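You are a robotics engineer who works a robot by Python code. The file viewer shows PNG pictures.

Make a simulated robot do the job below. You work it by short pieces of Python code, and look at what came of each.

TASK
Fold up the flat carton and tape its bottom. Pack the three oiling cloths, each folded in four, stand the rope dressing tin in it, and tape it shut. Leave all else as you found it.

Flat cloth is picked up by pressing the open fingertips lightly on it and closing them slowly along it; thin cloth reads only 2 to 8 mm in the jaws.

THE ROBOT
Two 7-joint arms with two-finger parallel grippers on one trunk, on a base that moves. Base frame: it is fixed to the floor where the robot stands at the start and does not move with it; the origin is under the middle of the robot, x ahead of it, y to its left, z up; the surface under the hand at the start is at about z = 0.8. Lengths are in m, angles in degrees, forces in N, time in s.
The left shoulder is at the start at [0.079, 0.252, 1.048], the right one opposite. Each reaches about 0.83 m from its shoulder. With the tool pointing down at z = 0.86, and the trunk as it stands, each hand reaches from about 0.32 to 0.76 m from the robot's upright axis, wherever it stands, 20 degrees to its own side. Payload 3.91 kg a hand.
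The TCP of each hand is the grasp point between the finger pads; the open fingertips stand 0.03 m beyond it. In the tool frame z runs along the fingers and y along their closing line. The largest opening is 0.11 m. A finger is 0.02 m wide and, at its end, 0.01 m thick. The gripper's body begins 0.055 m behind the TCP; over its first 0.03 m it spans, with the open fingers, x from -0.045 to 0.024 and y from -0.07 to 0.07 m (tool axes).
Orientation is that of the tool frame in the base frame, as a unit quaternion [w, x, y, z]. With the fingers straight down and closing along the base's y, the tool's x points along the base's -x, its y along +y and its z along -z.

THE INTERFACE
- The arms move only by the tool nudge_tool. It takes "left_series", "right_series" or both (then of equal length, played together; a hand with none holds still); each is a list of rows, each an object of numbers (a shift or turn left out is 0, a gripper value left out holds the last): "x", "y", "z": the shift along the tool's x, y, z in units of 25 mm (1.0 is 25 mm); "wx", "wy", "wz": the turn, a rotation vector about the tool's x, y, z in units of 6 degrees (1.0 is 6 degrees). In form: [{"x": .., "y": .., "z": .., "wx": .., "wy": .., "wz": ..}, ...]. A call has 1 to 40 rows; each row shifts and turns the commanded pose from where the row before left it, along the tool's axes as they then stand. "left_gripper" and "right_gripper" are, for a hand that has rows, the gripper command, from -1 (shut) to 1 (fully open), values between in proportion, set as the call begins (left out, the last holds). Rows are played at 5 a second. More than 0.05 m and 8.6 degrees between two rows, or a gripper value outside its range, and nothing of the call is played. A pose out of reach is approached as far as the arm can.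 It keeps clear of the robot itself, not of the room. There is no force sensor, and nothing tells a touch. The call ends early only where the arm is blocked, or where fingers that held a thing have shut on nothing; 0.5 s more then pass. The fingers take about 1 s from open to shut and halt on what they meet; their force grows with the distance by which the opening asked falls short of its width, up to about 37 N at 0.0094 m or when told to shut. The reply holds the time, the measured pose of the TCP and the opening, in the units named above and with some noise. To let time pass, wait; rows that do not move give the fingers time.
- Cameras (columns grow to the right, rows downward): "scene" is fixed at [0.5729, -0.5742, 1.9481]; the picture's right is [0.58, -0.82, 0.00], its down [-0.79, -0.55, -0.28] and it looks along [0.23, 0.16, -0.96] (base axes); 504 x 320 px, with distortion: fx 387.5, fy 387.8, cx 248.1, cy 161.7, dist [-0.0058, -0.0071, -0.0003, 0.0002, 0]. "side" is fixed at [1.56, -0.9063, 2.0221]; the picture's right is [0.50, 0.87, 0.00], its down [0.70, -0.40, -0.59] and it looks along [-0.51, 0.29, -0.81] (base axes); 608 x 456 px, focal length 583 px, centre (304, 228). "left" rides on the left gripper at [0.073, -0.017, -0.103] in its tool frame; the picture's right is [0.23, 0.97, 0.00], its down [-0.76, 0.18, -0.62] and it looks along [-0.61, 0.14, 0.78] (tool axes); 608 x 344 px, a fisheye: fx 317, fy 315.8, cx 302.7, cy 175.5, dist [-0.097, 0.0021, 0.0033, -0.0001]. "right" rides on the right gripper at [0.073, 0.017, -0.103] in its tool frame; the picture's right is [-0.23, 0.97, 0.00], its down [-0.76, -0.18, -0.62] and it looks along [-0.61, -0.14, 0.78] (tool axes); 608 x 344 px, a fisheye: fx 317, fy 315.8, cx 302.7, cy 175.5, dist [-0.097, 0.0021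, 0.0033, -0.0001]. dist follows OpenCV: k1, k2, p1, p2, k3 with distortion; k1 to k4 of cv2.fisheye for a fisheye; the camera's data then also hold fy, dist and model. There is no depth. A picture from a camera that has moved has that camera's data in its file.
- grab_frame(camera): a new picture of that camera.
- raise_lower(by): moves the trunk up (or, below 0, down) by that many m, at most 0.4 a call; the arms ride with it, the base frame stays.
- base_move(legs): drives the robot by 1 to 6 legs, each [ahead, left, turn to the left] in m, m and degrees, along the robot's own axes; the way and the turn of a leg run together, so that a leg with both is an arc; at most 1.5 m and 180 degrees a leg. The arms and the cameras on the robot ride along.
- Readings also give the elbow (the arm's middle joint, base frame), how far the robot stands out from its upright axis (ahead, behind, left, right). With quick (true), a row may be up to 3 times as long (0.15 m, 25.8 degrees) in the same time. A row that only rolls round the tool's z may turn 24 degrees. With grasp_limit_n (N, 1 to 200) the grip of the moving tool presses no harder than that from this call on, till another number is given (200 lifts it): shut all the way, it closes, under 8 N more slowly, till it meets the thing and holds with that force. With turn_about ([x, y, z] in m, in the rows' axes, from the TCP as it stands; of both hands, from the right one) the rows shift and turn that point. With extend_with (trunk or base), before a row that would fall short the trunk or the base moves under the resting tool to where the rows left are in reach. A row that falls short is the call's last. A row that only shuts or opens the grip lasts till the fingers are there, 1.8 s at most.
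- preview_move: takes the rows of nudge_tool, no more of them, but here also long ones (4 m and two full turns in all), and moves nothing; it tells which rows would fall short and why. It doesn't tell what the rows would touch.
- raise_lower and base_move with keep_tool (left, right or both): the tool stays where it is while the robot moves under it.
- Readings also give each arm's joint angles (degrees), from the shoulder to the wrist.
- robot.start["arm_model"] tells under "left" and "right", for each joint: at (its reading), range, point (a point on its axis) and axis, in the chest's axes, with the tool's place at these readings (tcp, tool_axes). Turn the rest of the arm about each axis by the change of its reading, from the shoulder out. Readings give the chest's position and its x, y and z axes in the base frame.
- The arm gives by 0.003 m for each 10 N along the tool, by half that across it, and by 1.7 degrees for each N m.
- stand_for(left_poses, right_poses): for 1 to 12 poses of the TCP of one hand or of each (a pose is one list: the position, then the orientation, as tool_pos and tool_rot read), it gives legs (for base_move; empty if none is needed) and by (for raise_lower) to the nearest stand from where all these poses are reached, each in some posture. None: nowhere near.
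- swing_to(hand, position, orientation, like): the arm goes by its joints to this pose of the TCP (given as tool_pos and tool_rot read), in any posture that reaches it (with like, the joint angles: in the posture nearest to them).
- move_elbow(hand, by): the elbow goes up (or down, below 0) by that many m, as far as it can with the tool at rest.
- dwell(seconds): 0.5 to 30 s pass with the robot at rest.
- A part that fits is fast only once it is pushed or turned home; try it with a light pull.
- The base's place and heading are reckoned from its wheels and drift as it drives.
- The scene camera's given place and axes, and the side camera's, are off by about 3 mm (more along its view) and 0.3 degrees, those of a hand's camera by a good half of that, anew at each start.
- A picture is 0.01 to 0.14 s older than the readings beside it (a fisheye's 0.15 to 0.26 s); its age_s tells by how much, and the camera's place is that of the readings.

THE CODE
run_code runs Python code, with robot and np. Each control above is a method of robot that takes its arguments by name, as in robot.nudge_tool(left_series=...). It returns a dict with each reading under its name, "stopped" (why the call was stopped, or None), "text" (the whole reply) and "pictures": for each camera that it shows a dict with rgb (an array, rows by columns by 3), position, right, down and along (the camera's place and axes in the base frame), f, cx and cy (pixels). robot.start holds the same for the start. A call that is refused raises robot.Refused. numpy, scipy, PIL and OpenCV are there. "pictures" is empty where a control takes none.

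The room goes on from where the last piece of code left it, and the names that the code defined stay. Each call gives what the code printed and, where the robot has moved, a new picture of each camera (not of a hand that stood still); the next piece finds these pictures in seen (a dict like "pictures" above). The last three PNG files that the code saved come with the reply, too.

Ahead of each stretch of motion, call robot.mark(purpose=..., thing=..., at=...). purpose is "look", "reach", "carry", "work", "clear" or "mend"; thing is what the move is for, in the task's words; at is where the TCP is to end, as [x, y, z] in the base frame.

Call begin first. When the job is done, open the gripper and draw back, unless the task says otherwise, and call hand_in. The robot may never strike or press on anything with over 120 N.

Request:
begin()

```text
The code runs in /workdir/runs/start0.
t: 0.0
left_tool_pos: [0.5167, 0.1369, 0.9358]
left_tool_rot: [-0.001, 0.003, 1.0, 0.0]
left_width: 0.1098
left_joint angles: [127.8, 32.5, -82.9, 99.6, 95.6, -98.9, 67.4]
left_elbow: [0.3751, 0.4059, 1.0758]
right_tool_pos: [0.4326, -0.3209, 0.9756]
right_tool_rot: [-0.002, 0.002, 1.0, 0.0]
right_width: 0.1098
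right_joint angles: [149.7, 66.1, -99.7, 118.5, -73.5, 97.9, -127.2]
right_elbow: [0.226, -0.5441, 1.115]
trunk travel left (down, up): [-0.309, 0.205]
robot x, y, heading: [-0.0009, 0.0019, 0.1]
stands out: [0.56, 0.31, 0.48, 0.61]
chest position: [0.0626, 0.0001, 1.0587]
chest axes: [[0.8376, 0.0, -0.5463], [0.0, 1.0, 0.0], [0.5463, 0.0, 0.8376]]
at 0 s; pictures: scene, right, left, side
```

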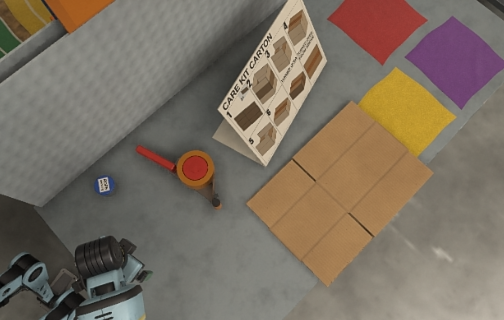

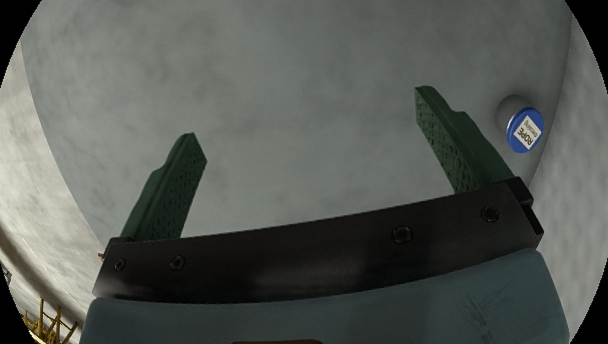

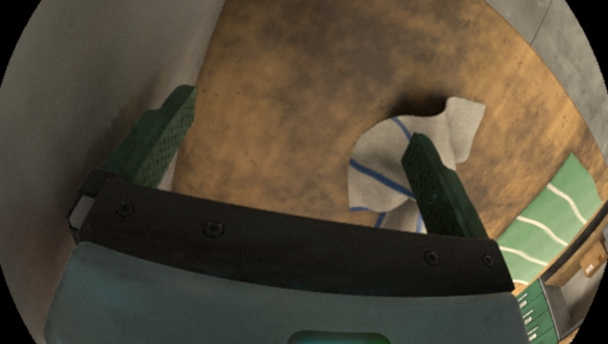

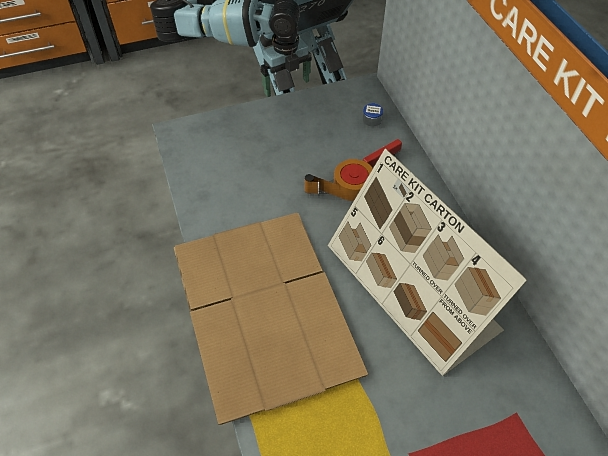

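```python
from PIL import Image
import cv2
print(robot.start.keys())
print(robot.start['arm_model'])
P=robot.start['pictures']
for k,v in P.items():
    print(k,{a:(b if a!='rgb' else b.shape) for a,b in v.items()})
def save(img,name,box=None,s=3):
    im=Image.fromarray(np.asarray(img).astype(np.uint8))
    if box: im=im.crop(box)
    im=im.resize((int(im.width*s),int(im.height*s)),Image.LANCZOS)
    im.save(name)
save(P['side']['rgb'],'a.png',(320,135,540,385),5)
save(P['scene']['rgb'],'b.png',None,3)
save(P['side']['rgb'],'c.png',None,2.5)
```

```text
dict_keys(['stopped', 'text', 't', 'left_tool_pos', 'left_tool_rot', 'left_width', 'left_joint angles', 'left_elbow', 'right_tool_pos', 'right_tool_rot', 'right_width', 'right_joint angles', 'right_elbow', 'trunk travel left (down, up)', 'robot x, y, heading', 'stands out', 'chest position', 'chest axes', 'pictures', 'arm_model'])
{'left': {'at': [127.84, 32.55, -82.9, 99.63, 95.64, -98.86, 67.39], 'range': [[-66.0, 170.0], [-23.0, 147.0], [-147.0, 147.0], [2.0, 144.0], [-164.0, 164.0], [-115.0, 115.0], [-172.0, 172.0]], 'point': [[0.02, 0.182, 0.0], [0.02, 0.252, 0.0], [0.0865, 0.3057, 0.0516], [0.2519, 0.406, 0.1848], [0.2959, 0.3278, 0.235], [0.3439, 0.1367, 0.3044], [0.3739, 0.1367, 0.2583]], 'axis': [[0.0, -1.0, 0.0], [-0.6134, 0.0, 0.7898], [-0.6657, -0.538, -0.5171], [0.6612, -0.1042, -0.7429], [-0.2296, 0.9147, -0.3327], [-0.7757, -0.3784, -0.505], [-0.5454, -0.0006, 0.8382]], 'slides': [False, False, False, False, False, False, False], 'tcp': [0.4475, 0.1368, 0.1452], 'tool_axes': [[-0.8382, 0.0066, -0.5454], [0.0052, 1.0, 0.0041], [0.5454, 0.0006, -0.8382]]}, 'right': {'at': [149.66, 66.1, -99.68, 118.49, -73.47, 97.91, -127.21], 'range': [[-66.0, 170.0], [-23.0, 147.0], [-147.0, 147.0], [2.0, 144.0], [-164.0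, 164.0], [-115.0, 115.0], [-172.0, 172.0]], 'point': [[0.02, -0.182, 0.0], [0.02, -0.252, 0.0], [0.0404, -0.3433, 0.0349], [0.1061, -0.5443, 0.1372], [0.1624, -0.4853, 0.1998], [0.2522, -0.3209, 0.2921], [0.2821, -0.3209, 0.246]], 'axis': [[0.0, -1.0, 0.0], [0.863, 0.0, -0.5052], [0.2047, -0.9142, 0.3497], [-0.7731, 0.0681, 0.6306], [0.43, 0.7871, 0.4422], [-0.667, 0.6071, -0.432], [0.5435, -0.0002, -0.8394]], 'slides': [False, False, False, False, False, False, False], 'tcp': [0.3555, -0.3209, 0.1327], 'tool_axes': [[-0.8394, 0.0029, -0.5435], [0.0026, 1.0, 0.0014], [0.5435, -0.0002, -0.8394]]}}
scene {'position': array([ 0.5729, -0.5742,  1.9481]), 'right': array([ 0.5754, -0.8179,  0.    ]), 'down': array([-0.7858, -0.5528, -0.2775]), 'along': array([ 0.227 ,  0.1597, -0.9607]), 'f': 387.5, 'cx': 248.1, 'cy': 161.7, 'fy': 387.8, 'dist': array([-0.0058, -0.0071, -0.0003,  0.0002,  0.    ]), 'model': 'radial', 'age_s': 0.049, 'rgb': (320, 504, 3)}
right {'position': array([ 0.3607, -0.3039,  1.0787]), 'right': array([ 0.23  ,  0.9732, -0.0012]), 'down': array([ 0.7629, -0.1794,  0.6211]), 'along': array([ 0.6043, -0.1438, -0.7836]), 'f': 317.0, 'cx': 302.7, 'cy': 175.5, 'fy': 315.8, 'dist': array([-0.097 ,  0.0021,  0.0033, -0.0001]), 'model': 'fisheye', 'age_s': 0.199, 'rgb': (344, 608, 3)}
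left {'position': array([0.4449, 0.1205, 1.039 ]), 'right': array([-2.209e-01,  9.753e-01,  5.000e-04]), 'down': array([0.7631, 0.1725, 0.6228]), 'along': array([ 0.6073,  0.138 , -0.7824]), 'f': 317.0, 'cx': 302.7, 'cy': 175.5, 'fy': 315.8, 'dist': array([-0.097 ,  0.0021,  0.0033, -0.0001]), 'model': 'fisheye', 'age_s': 0.184, 'rgb': (344, 608, 3)}
side {'position': array([ 1.56  , -0.9063,  2.0221]), 'right': array([0.4986, 0.8668, 0.    ]), 'down': array([ 0.6994, -0.4023, -0.5908]), 'along': array([-0.5121,  0.2946, -0.8068]), 'f': 582.7, 'cx': 304.0, 'cy': 228.0, 'age_s': 0.099, 'rgb': (456, 608, 3)}
at 0 s; pictures: a.png, b.png, c.png
```

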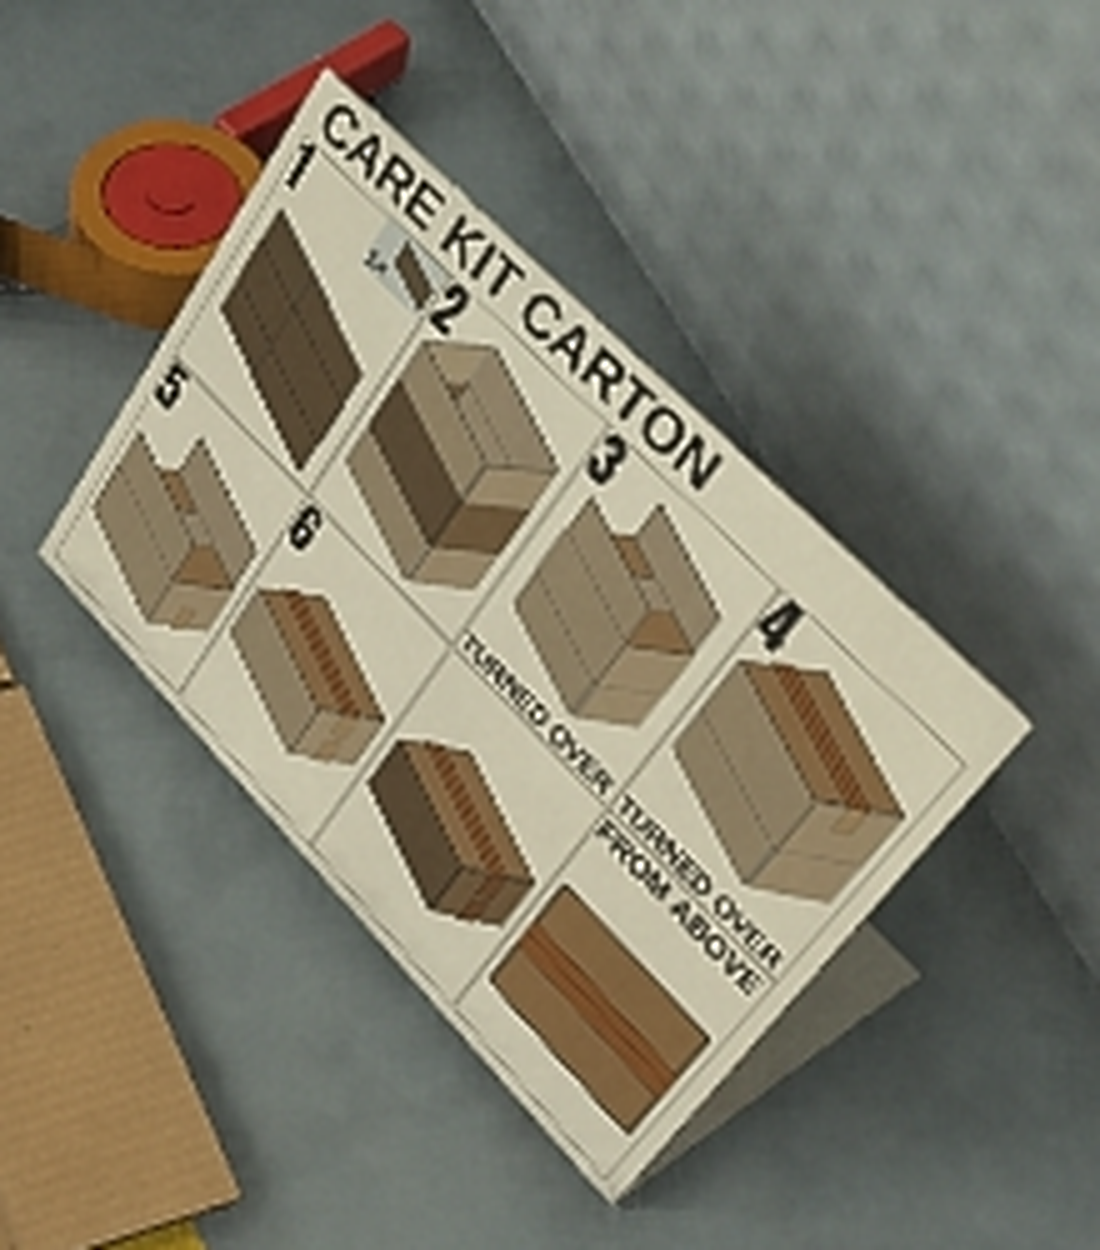

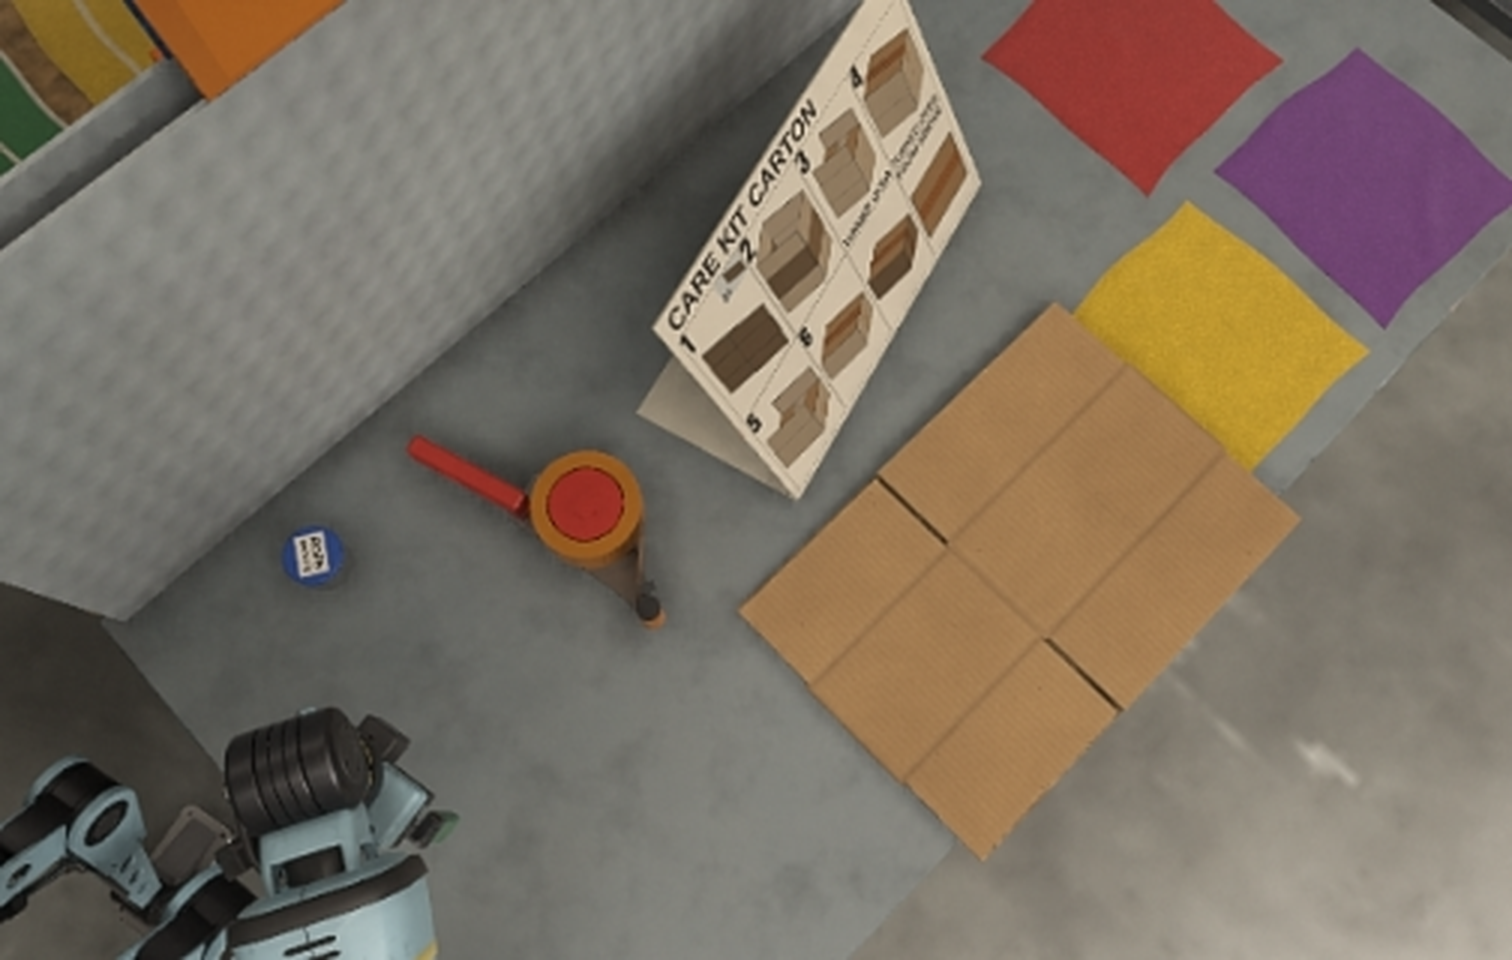

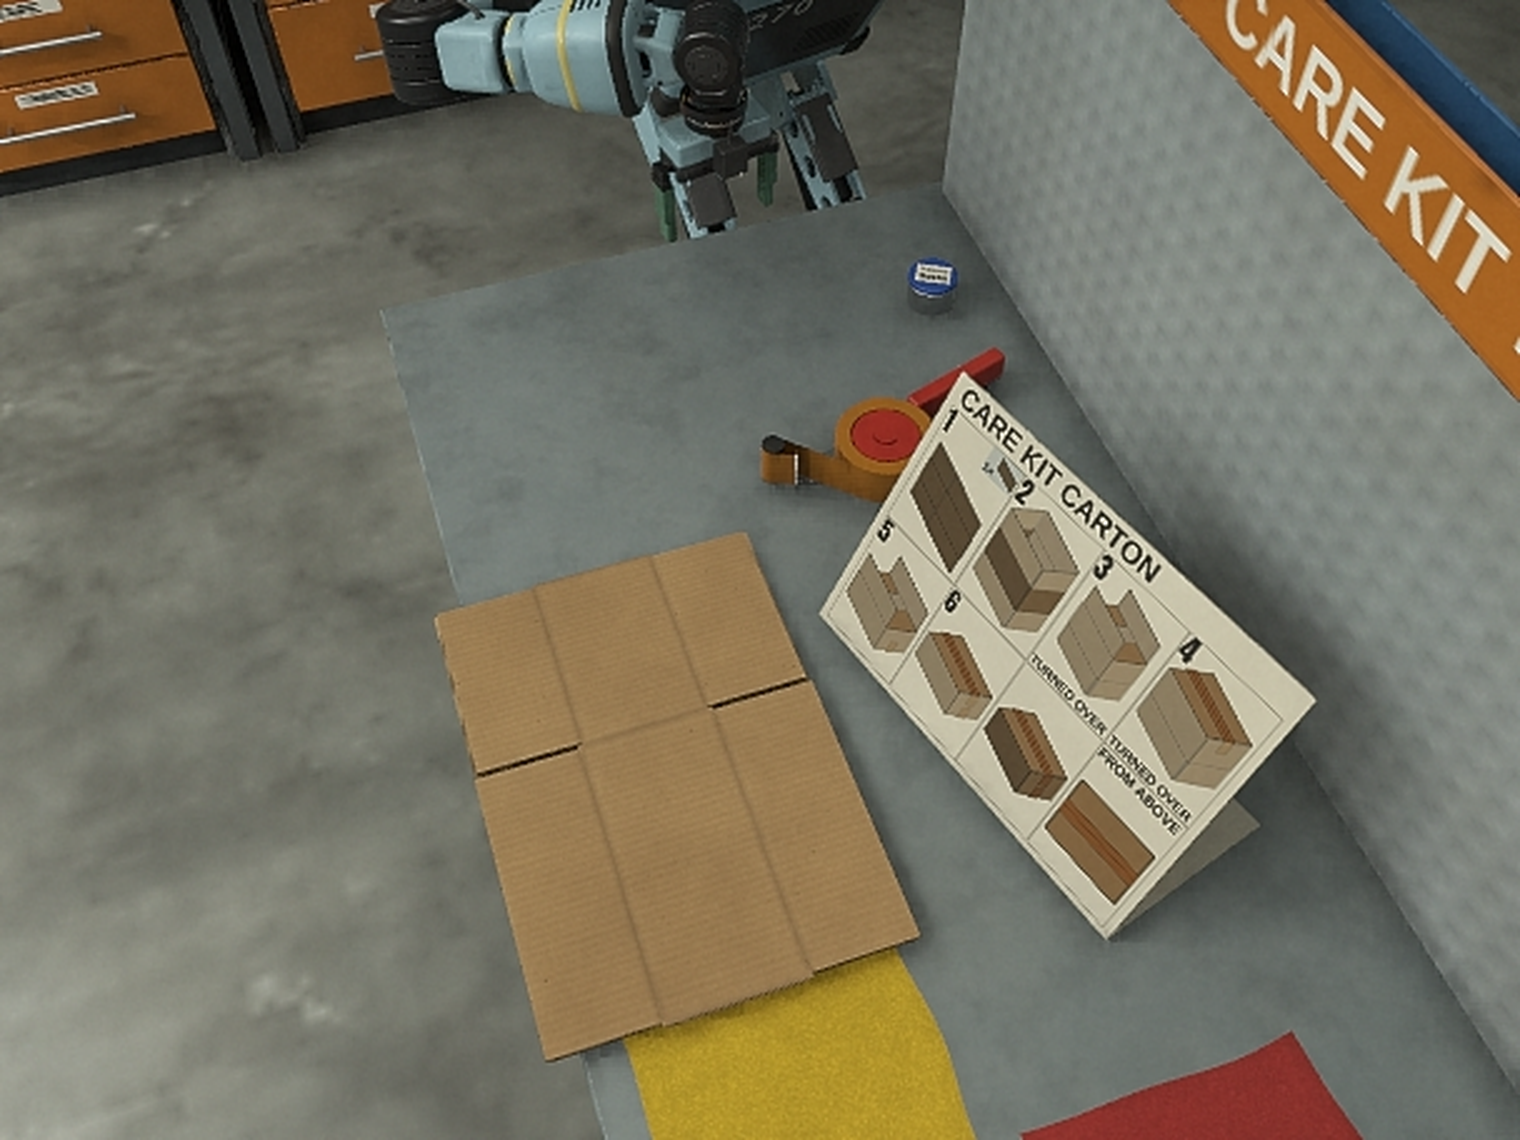

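```python
lib = r'''
import numpy as np, cv2
from PIL import Image, ImageDraw
from scipy.spatial.transform import Rotation as Rot, Slerp
np.set_printoptions(precision=4,suppress=True,linewidth=160)
def camK(c):
    return np.array([[c['f'],0,c['cx']],[0,c.get('fy',c['f']),c['cy']],[0,0,1.]])
def camR(c):
    return np.array([c['right'],c['down'],c['along']],float)
def proj(c,X):
    X=np.atleast_2d(np.asarray(X,float))
    Y=(X-c['position'])@camR(c).T
    m=c.get('model')
    if m=='fisheye':
        r=np.hypot(Y[:,0],Y[:,1]); th=np.arctan2(r,Y[:,2]); k=c['dist']
        td=th*(1+k[0]*th**2+k[1]*th**4+k[2]*th**6+k[3]*th**8)
        s=td/np.maximum(r,1e-9); x=Y[:,0]*s; y=Y[:,1]*s
    else:
        x=Y[:,0]/Y[:,2]; y=Y[:,1]/Y[:,2]
        if m=='radial':
            k1,k2,p1,p2,k3=c['dist']; r2=x*x+y*y; f=1+k1*r2+k2*r2**2+k3*r2**3
            x,y=x*f+2*p1*x*y+p2*(r2+2*x*x), y*f+p1*(r2+2*y*y)+2*p2*x*y
    return np.stack([c['f']*x+c['cx'],c.get('fy',c['f'])*y+c['cy']],1)
def ray(c,uv):
    uv=np.asarray(uv,float)
    m=c.get('model')
    x=(uv[0]-c['cx'])/c['f']; y=(uv[1]-c['cy'])/c.get('fy',c['f'])
    if m=='fisheye':
        td=np.hypot(x,y); k=c['dist']; th=td
        for _ in range(30):
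            g=th*(1+k[0]*th**2+k[1]*th**4+k[2]*th**6+k[3]*th**8)-td
            dg=1+3*k[0]*th**2+5*k[1]*th**4+7*k[2]*th**6+9*k[3]*th**8
            th-=g/dg
        d=np.array([x/max(td,1e-9)*np.sin(th),y/max(td,1e-9)*np.sin(th),np.cos(th)])
    elif m=='radial':
        p=cv2.undistortPoints(uv.reshape(1,1,2),camK(c),np.asarray(c['dist'],float)).ravel()
        d=np.array([p[0],p[1],1.])
    else: d=np.array([x,y,1.])
    d=camR(c).T@d
    return d/np.linalg.norm(d)
def onz(c,uv,z):
    d=ray(c,uv); p=np.asarray(c['position']); return p+d*(z-p[2])/d[2]
def onplane(c,uv,p0,n):
    d=ray(c,uv); p=np.asarray(c['position']); n=np.asarray(n,float); return p+d*((np.asarray(p0)-p)@n)/(d@n)
def tri(*obs):
    A=np.zeros((3,3)); b=np.zeros(3); L=[]
    for c,uv in obs:
        d=ray(c,uv); M=np.eye(3)-np.outer(d,d); A+=M; b+=M@c['position']; L.append((M,c['position']))
    X=np.linalg.solve(A,b)
    return X, max(np.linalg.norm(M@(X-p)) for M,p in L)
def save(img,name,box=None,s=3,grid=0):
    im=Image.fromarray(np.clip(np.asarray(img),0,255).astype(np.uint8))
    x0=y0=0
    if box: im=im.crop(box); x0,y0=box[:2]
    w,h=im.size
    im=im.resize((int(w*s),int(h*s)),Image.LANCZOS)
    if grid:
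        d=ImageDraw.Draw(im)
        for x in range((x0//grid+1)*grid,x0+w,grid):
            X=(x-x0+.5)*s; d.line([X,0,X,8],fill=(255,255,0)); d.text((X+2,8),str(x),fill=(255,255,0))
            for y in range((y0//grid+1)*grid,y0+h,grid):
                Y=(y-y0+.5)*s; d.ellipse([X-1,Y-1,X+1,Y+1],fill=(0,255,255))
        for y in range((y0//grid+1)*grid,y0+h,grid):
            Y=(y-y0+.5)*s; d.line([0,Y,8,Y],fill=(255,255,0)); d.text((10,Y-5),str(y),fill=(255,255,0))
    im.save(name)
    return im
def ortho(c,x0,x1,y0,y1,z,res=0.001,name=None,grid=0.05,img=None):
    xs=np.arange(x0,x1,res); ys=np.arange(y1,y0,-res)
    X,Y=np.meshgrid(xs,ys)
    uv=proj(c,np.stack([X.ravel(),Y.ravel(),np.full(X.size,z)],1)).astype(np.float32)
    src=np.asarray(c['rgb'] if img is None else img)
    o=cv2.remap(src,uv[:,0].reshape(X.shape),uv[:,1].reshape(X.shape),cv2.INTER_CUBIC)
    im=Image.fromarray(np.clip(o,0,255).astype(np.uint8))
    if grid:
        d=ImageDraw.Draw(im)
        for x in np.arange(np.ceil(x0/grid)*grid,x1,grid):
            u=(x-x0)/res; d.text((u+2,2),'%.2f'%x,fill=(255,255,0))
            for y in np.arange(np.ceil(y0/grid)*grid,y1,grid):
                v=(y1-y)/res; d.line([u-3,v,u+3,v],fill=(0,255,255)); d.line([u,v-3,u,v+3],fill=(0,255,255))
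        for y in np.arange(np.ceil(y0/grid)*grid,y1,grid):
            d.text((2,(y1-y)/res-5),'%.2f'%y,fill=(255,255,0))
    if name: im.save(name)
    return im
'''
open('lib.py','w').write(lib); exec(lib)
def avg(cam,n=8):
    fr=[robot.grab_frame(camera=cam) for _ in range(n)]
    fr=[f['pictures'][cam] for f in fr]
    c=dict(fr[-1]); c['rgb']=np.mean([f['rgb'] for f in fr],0).astype(np.float32)
    return c
S0=avg('scene'); D0=avg('side')
sc=lambda x,y:(x/3-.33,y/3-.33)
sd=lambda x,y:(x/2.5-.3,y/2.5-.3)
pairs={'c1':((740,611),(746,533)),'c2':((983,860),(436,616)),'c3':((1301,518),(546,1058)),'c4':((1056,303),(919,935)),
'slot1':((947,542),(710,707)),'slot2':((1046,639),(579,747)),'tin':((312,555),(933,273)),'roll':((586,503),(886,433)),
'card_t1':((653,326),(963,372)),'card_b1':((798,498),(820,612)),'card_b2':((981,183),(1108,939)),'redc':((982,58),(1293,1033)),
'handle':((412,441),(999,352)),'roller':((648,607),(773,444)),'wallcorner':((125,620),(944,192))}
for k,(a,b) in pairs.items():
    print(k,*tri((S0,sc(*a)),(D0,sd(*b))))
ortho(S0,0.2,1.7,-0.9,0.1,0.8,0.001,'a.png',0.1)
ortho(D0,0.2,1.7,-0.9,0.1,0.8,0.001,'b.png',0.1)
```

```text
c1 [ 0.7353 -0.4521  0.8033] 0.001953537493321282
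c2 [ 0.673  -0.7757  0.8057] 0.0004494547608226503
c3 [ 1.1368 -0.8658  0.8116] 0.0016997076601142382
c4 [ 1.2    -0.5396  0.8081] 0.00022728202654318872
slot1 [ 0.9093 -0.5863  0.8124] 0.001883136839679623
slot2 [ 0.8841 -0.7163  0.8099] 0.00019617972710857408
tin [ 0.5344 -0.0833  0.8416] 0.0015266689924604236
roll [ 0.7281 -0.2746  0.8553] 0.0008727208534240158
card_t1 [ 0.8501 -0.2864  1.0644] 0.00025541054388758495
card_b1 [ 0.8632 -0.4359  0.8063] 0.00027012295436020705
card_b2 [ 1.2829 -0.3954  0.7984] 0.0003966491218660484
redc [ 1.4263 -0.3089  0.7924] 0.0006893149098733915
handle [ 0.6804 -0.0904  0.8427] 6.120186741045012e-06
roller [ 0.6804 -0.3854  0.8538] 8.227078104269911e-05
wallcorner [0.3737 0.0474 0.7943] 0.001397837834360072
at 0 s; pictures: a.png, b.png
```

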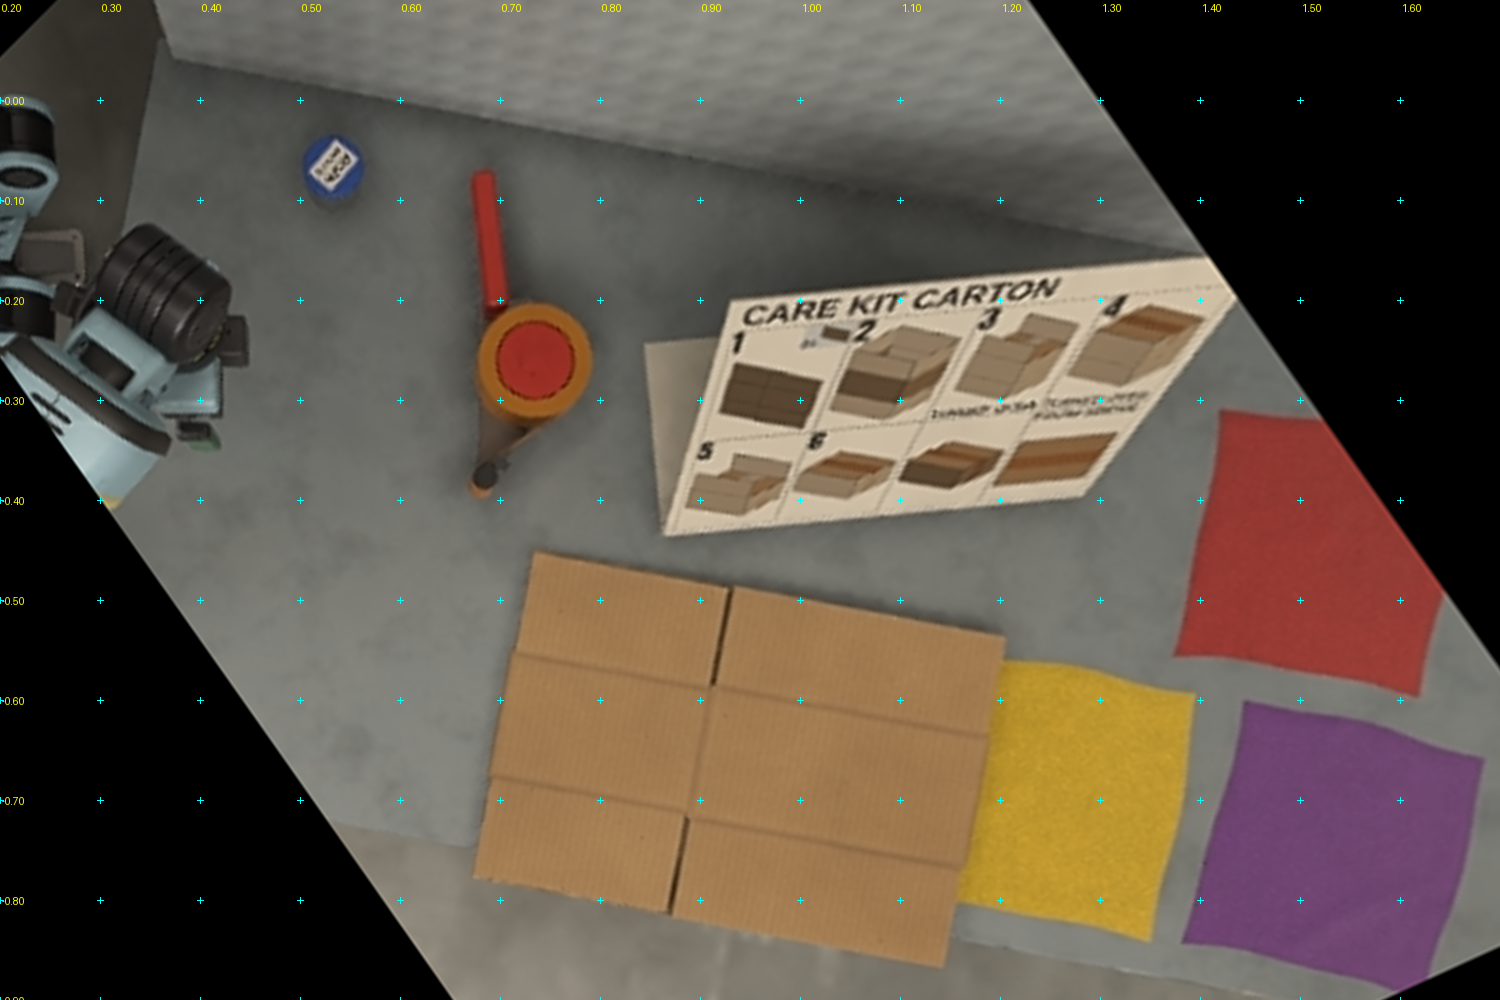

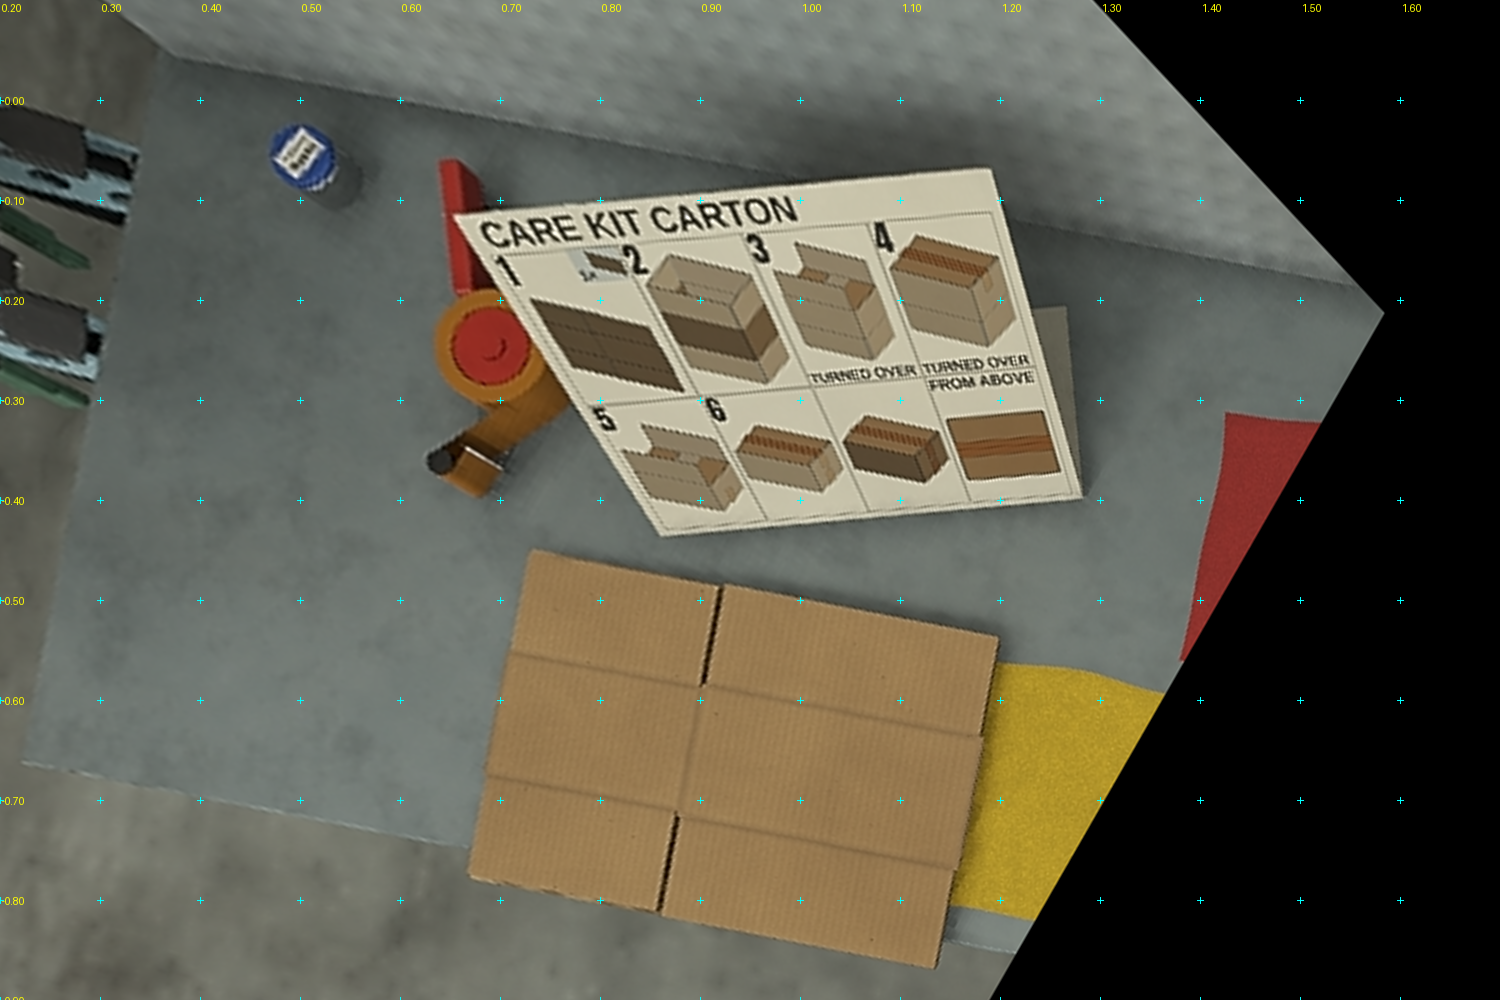

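```python
S0=avg('scene',30); D0=avg('side',30)
src=np.float32([sd(963,372),sd(1316,701),sd(1108,939),sd(820,612)])
H=cv2.getPerspectiveTransform(src,np.float32([[0,0],[1400,0],[1400,990],[0,990]]))
Image.fromarray(np.clip(cv2.warpPerspective(D0['rgb'],H,(1400,990),flags=cv2.INTER_LANCZOS4),0,255).astype(np.uint8)).save('a.png')
save(S0['rgb'],'b.png',(125,135,235,220),12,10)
save(D0['rgb'],'c.png',(295,95,410,210),10,10)
```

```text
at 0 s; pictures: a.png, b.png, c.png
```

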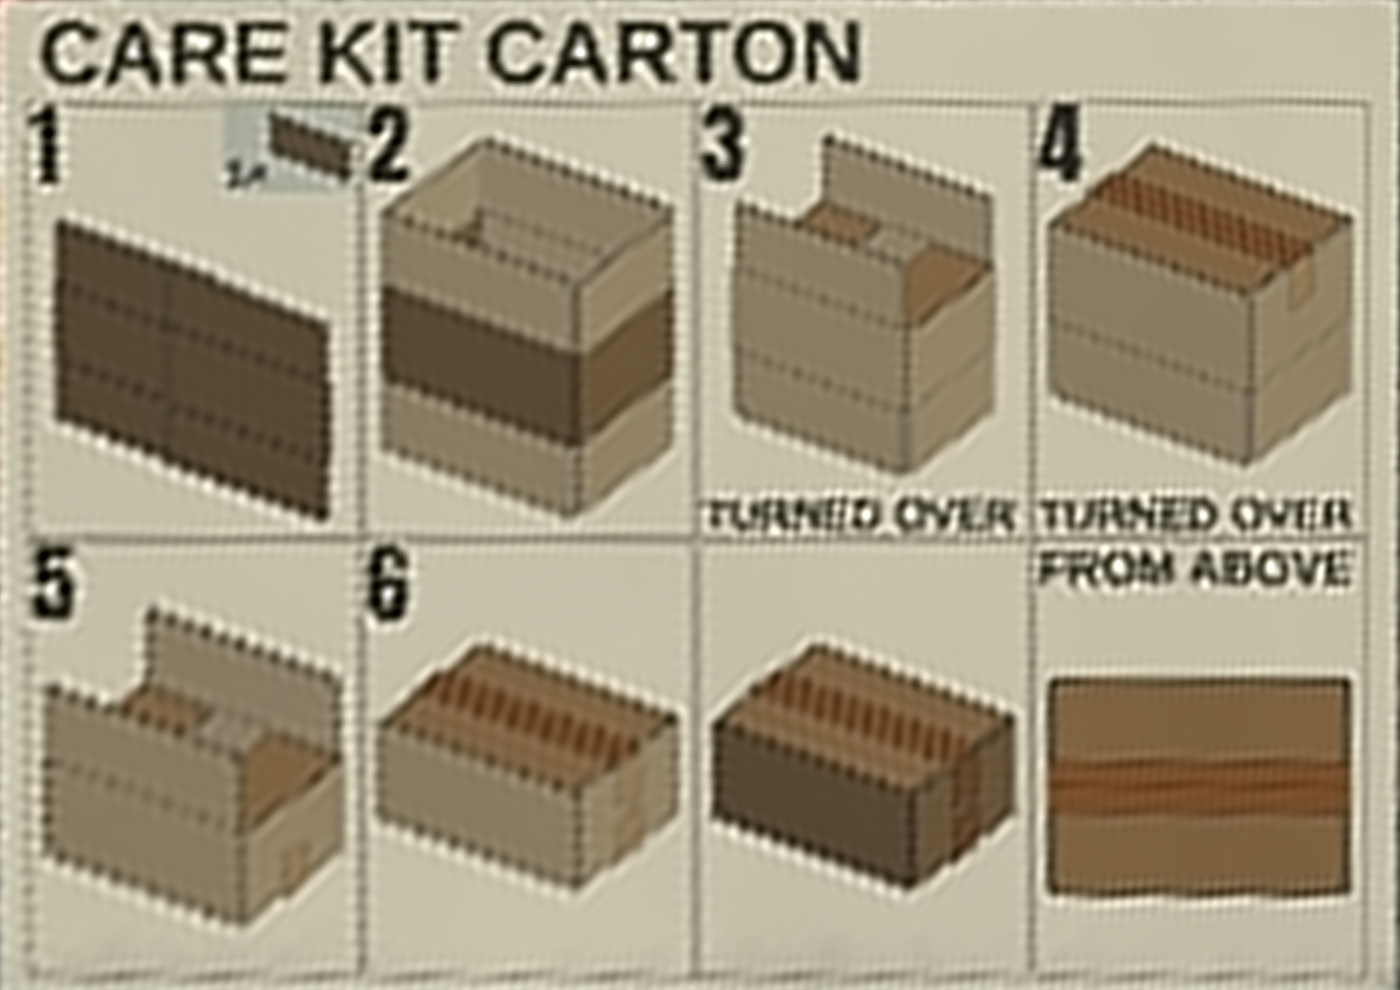

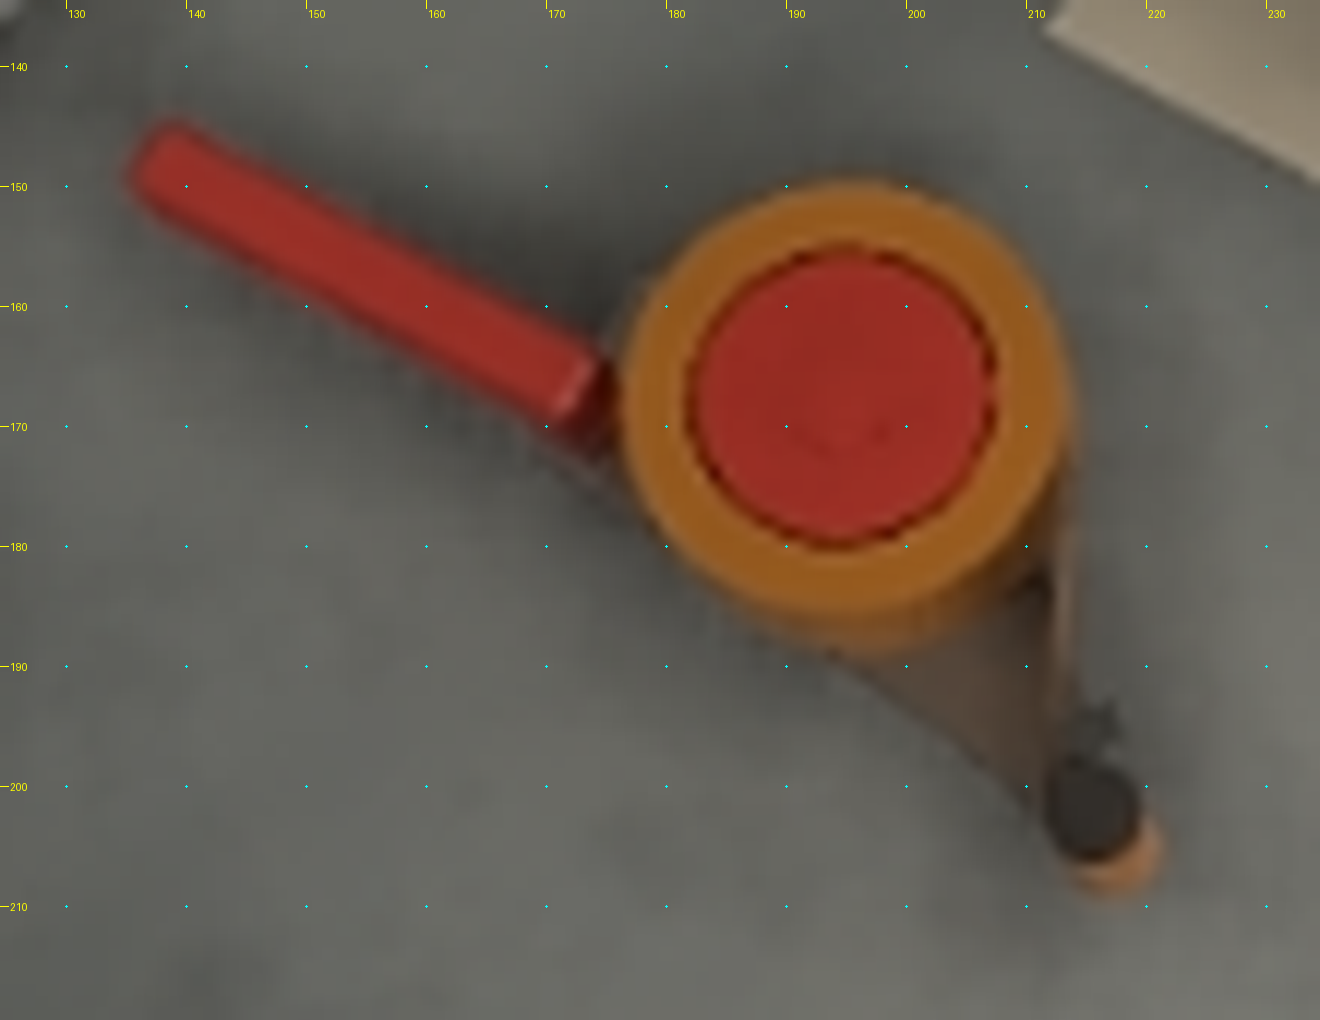

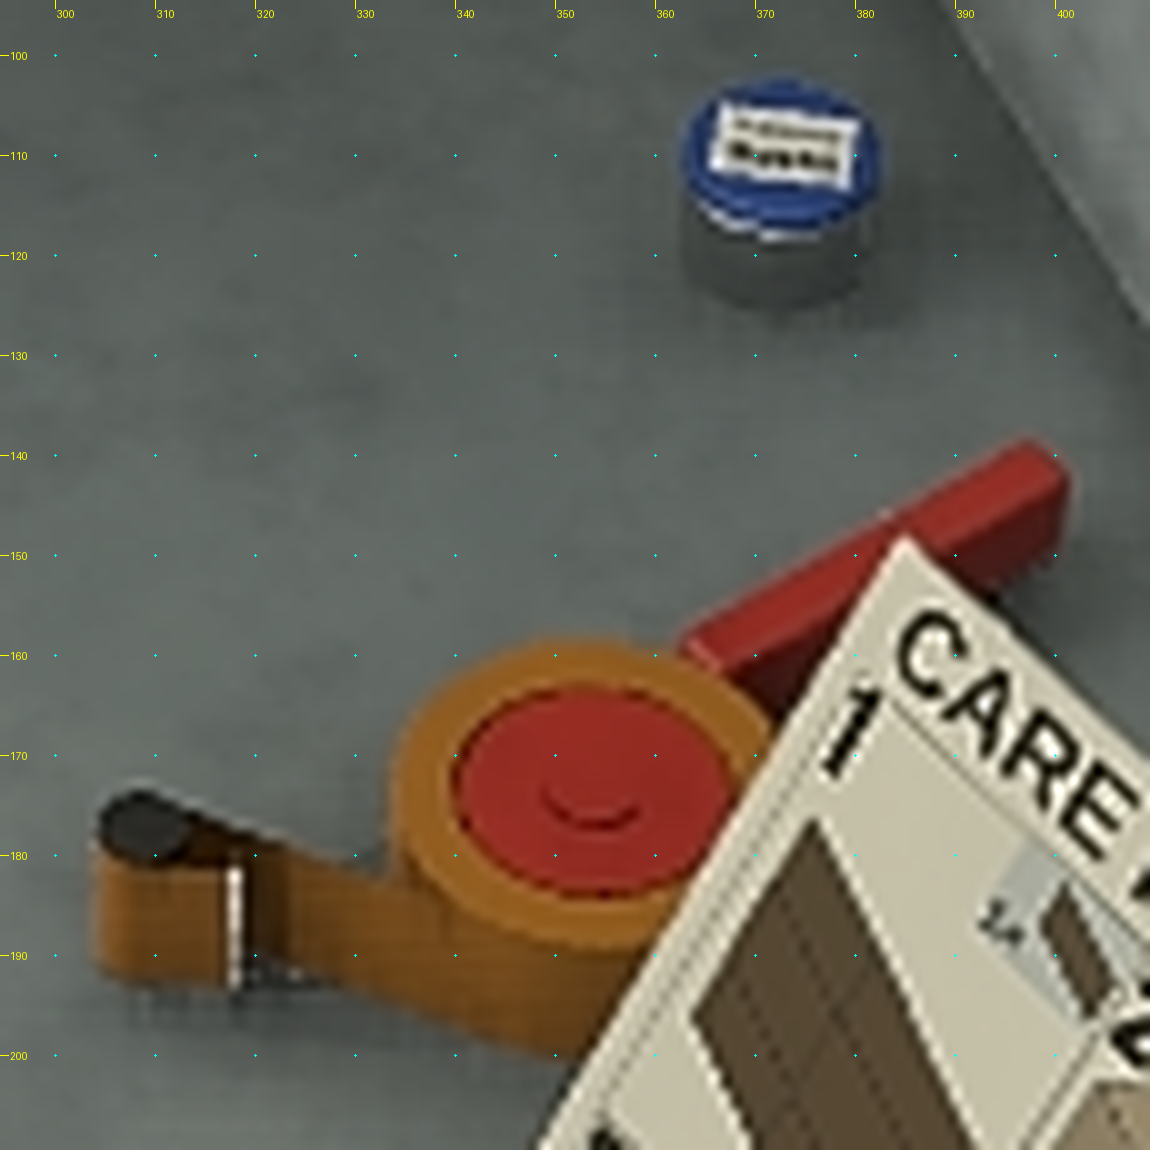

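```python
for p in [(0,195),(230,155),(300,148),(400,115)]:
    print(p,onz(D0,sd(*p),0.0))
for p in [(0,200),(0,455),(200,455),(0,330)]:
    print('floor',p,onz(D0,p,0.0))
print('wall top?',onz(S0,sc(0,250),1.4),onz(S0,sc(205,98),1.4))
a=onz(D0,sd(382,310),0.8); b=onz(D0,sd(604,1138),0.8); print(a,b,np.degrees(np.arctan2(*(b-a)[[1,0]])))
a2=onz(S0,sc(850,955),0.8); b2=onz(S0,sc(1500,262),0.8); print(a2,b2,np.degrees(np.arctan2(*(b2-a2)[[1,0]])))
save(P['right']['rgb'],'a.png',None,2.4)
save(P['left']['rgb'],'b.png',None,2.4)
ortho(D0,-1.8,1.6,-1.9,0.8,0.0,0.003,'c.png',0.2)
```

```text
(0, 195) [-1.3844 -1.0741  0.    ]
(230, 155) [-1.2706 -0.6097  0.    ]
(300, 148) [-1.2177 -0.4697  0.    ]
(400, 115) [-1.2177 -0.2372  0.    ]
floor (0, 200) [-0.5333 -1.2655  0.    ]
floor (0, 455) [ 0.5854 -1.5193  0.    ]
floor (200, 455) [ 0.9192 -0.9391  0.    ]
floor (0, 330) [ 0.1164 -1.4129  0.    ]
wall top? [ 0.5829 -0.0899  1.4   ] [ 0.7128 -0.1159  1.4   ]
[ 0.2231 -0.6601  0.8   ] [ 1.2142 -0.8536  0.8   ] -11.050870481370318
[ 0.5319 -0.721   0.8   ] [ 1.5269 -0.9114  0.8   ] -10.832299915793811
at 0 s; pictures: a.png, b.png, c.png
```

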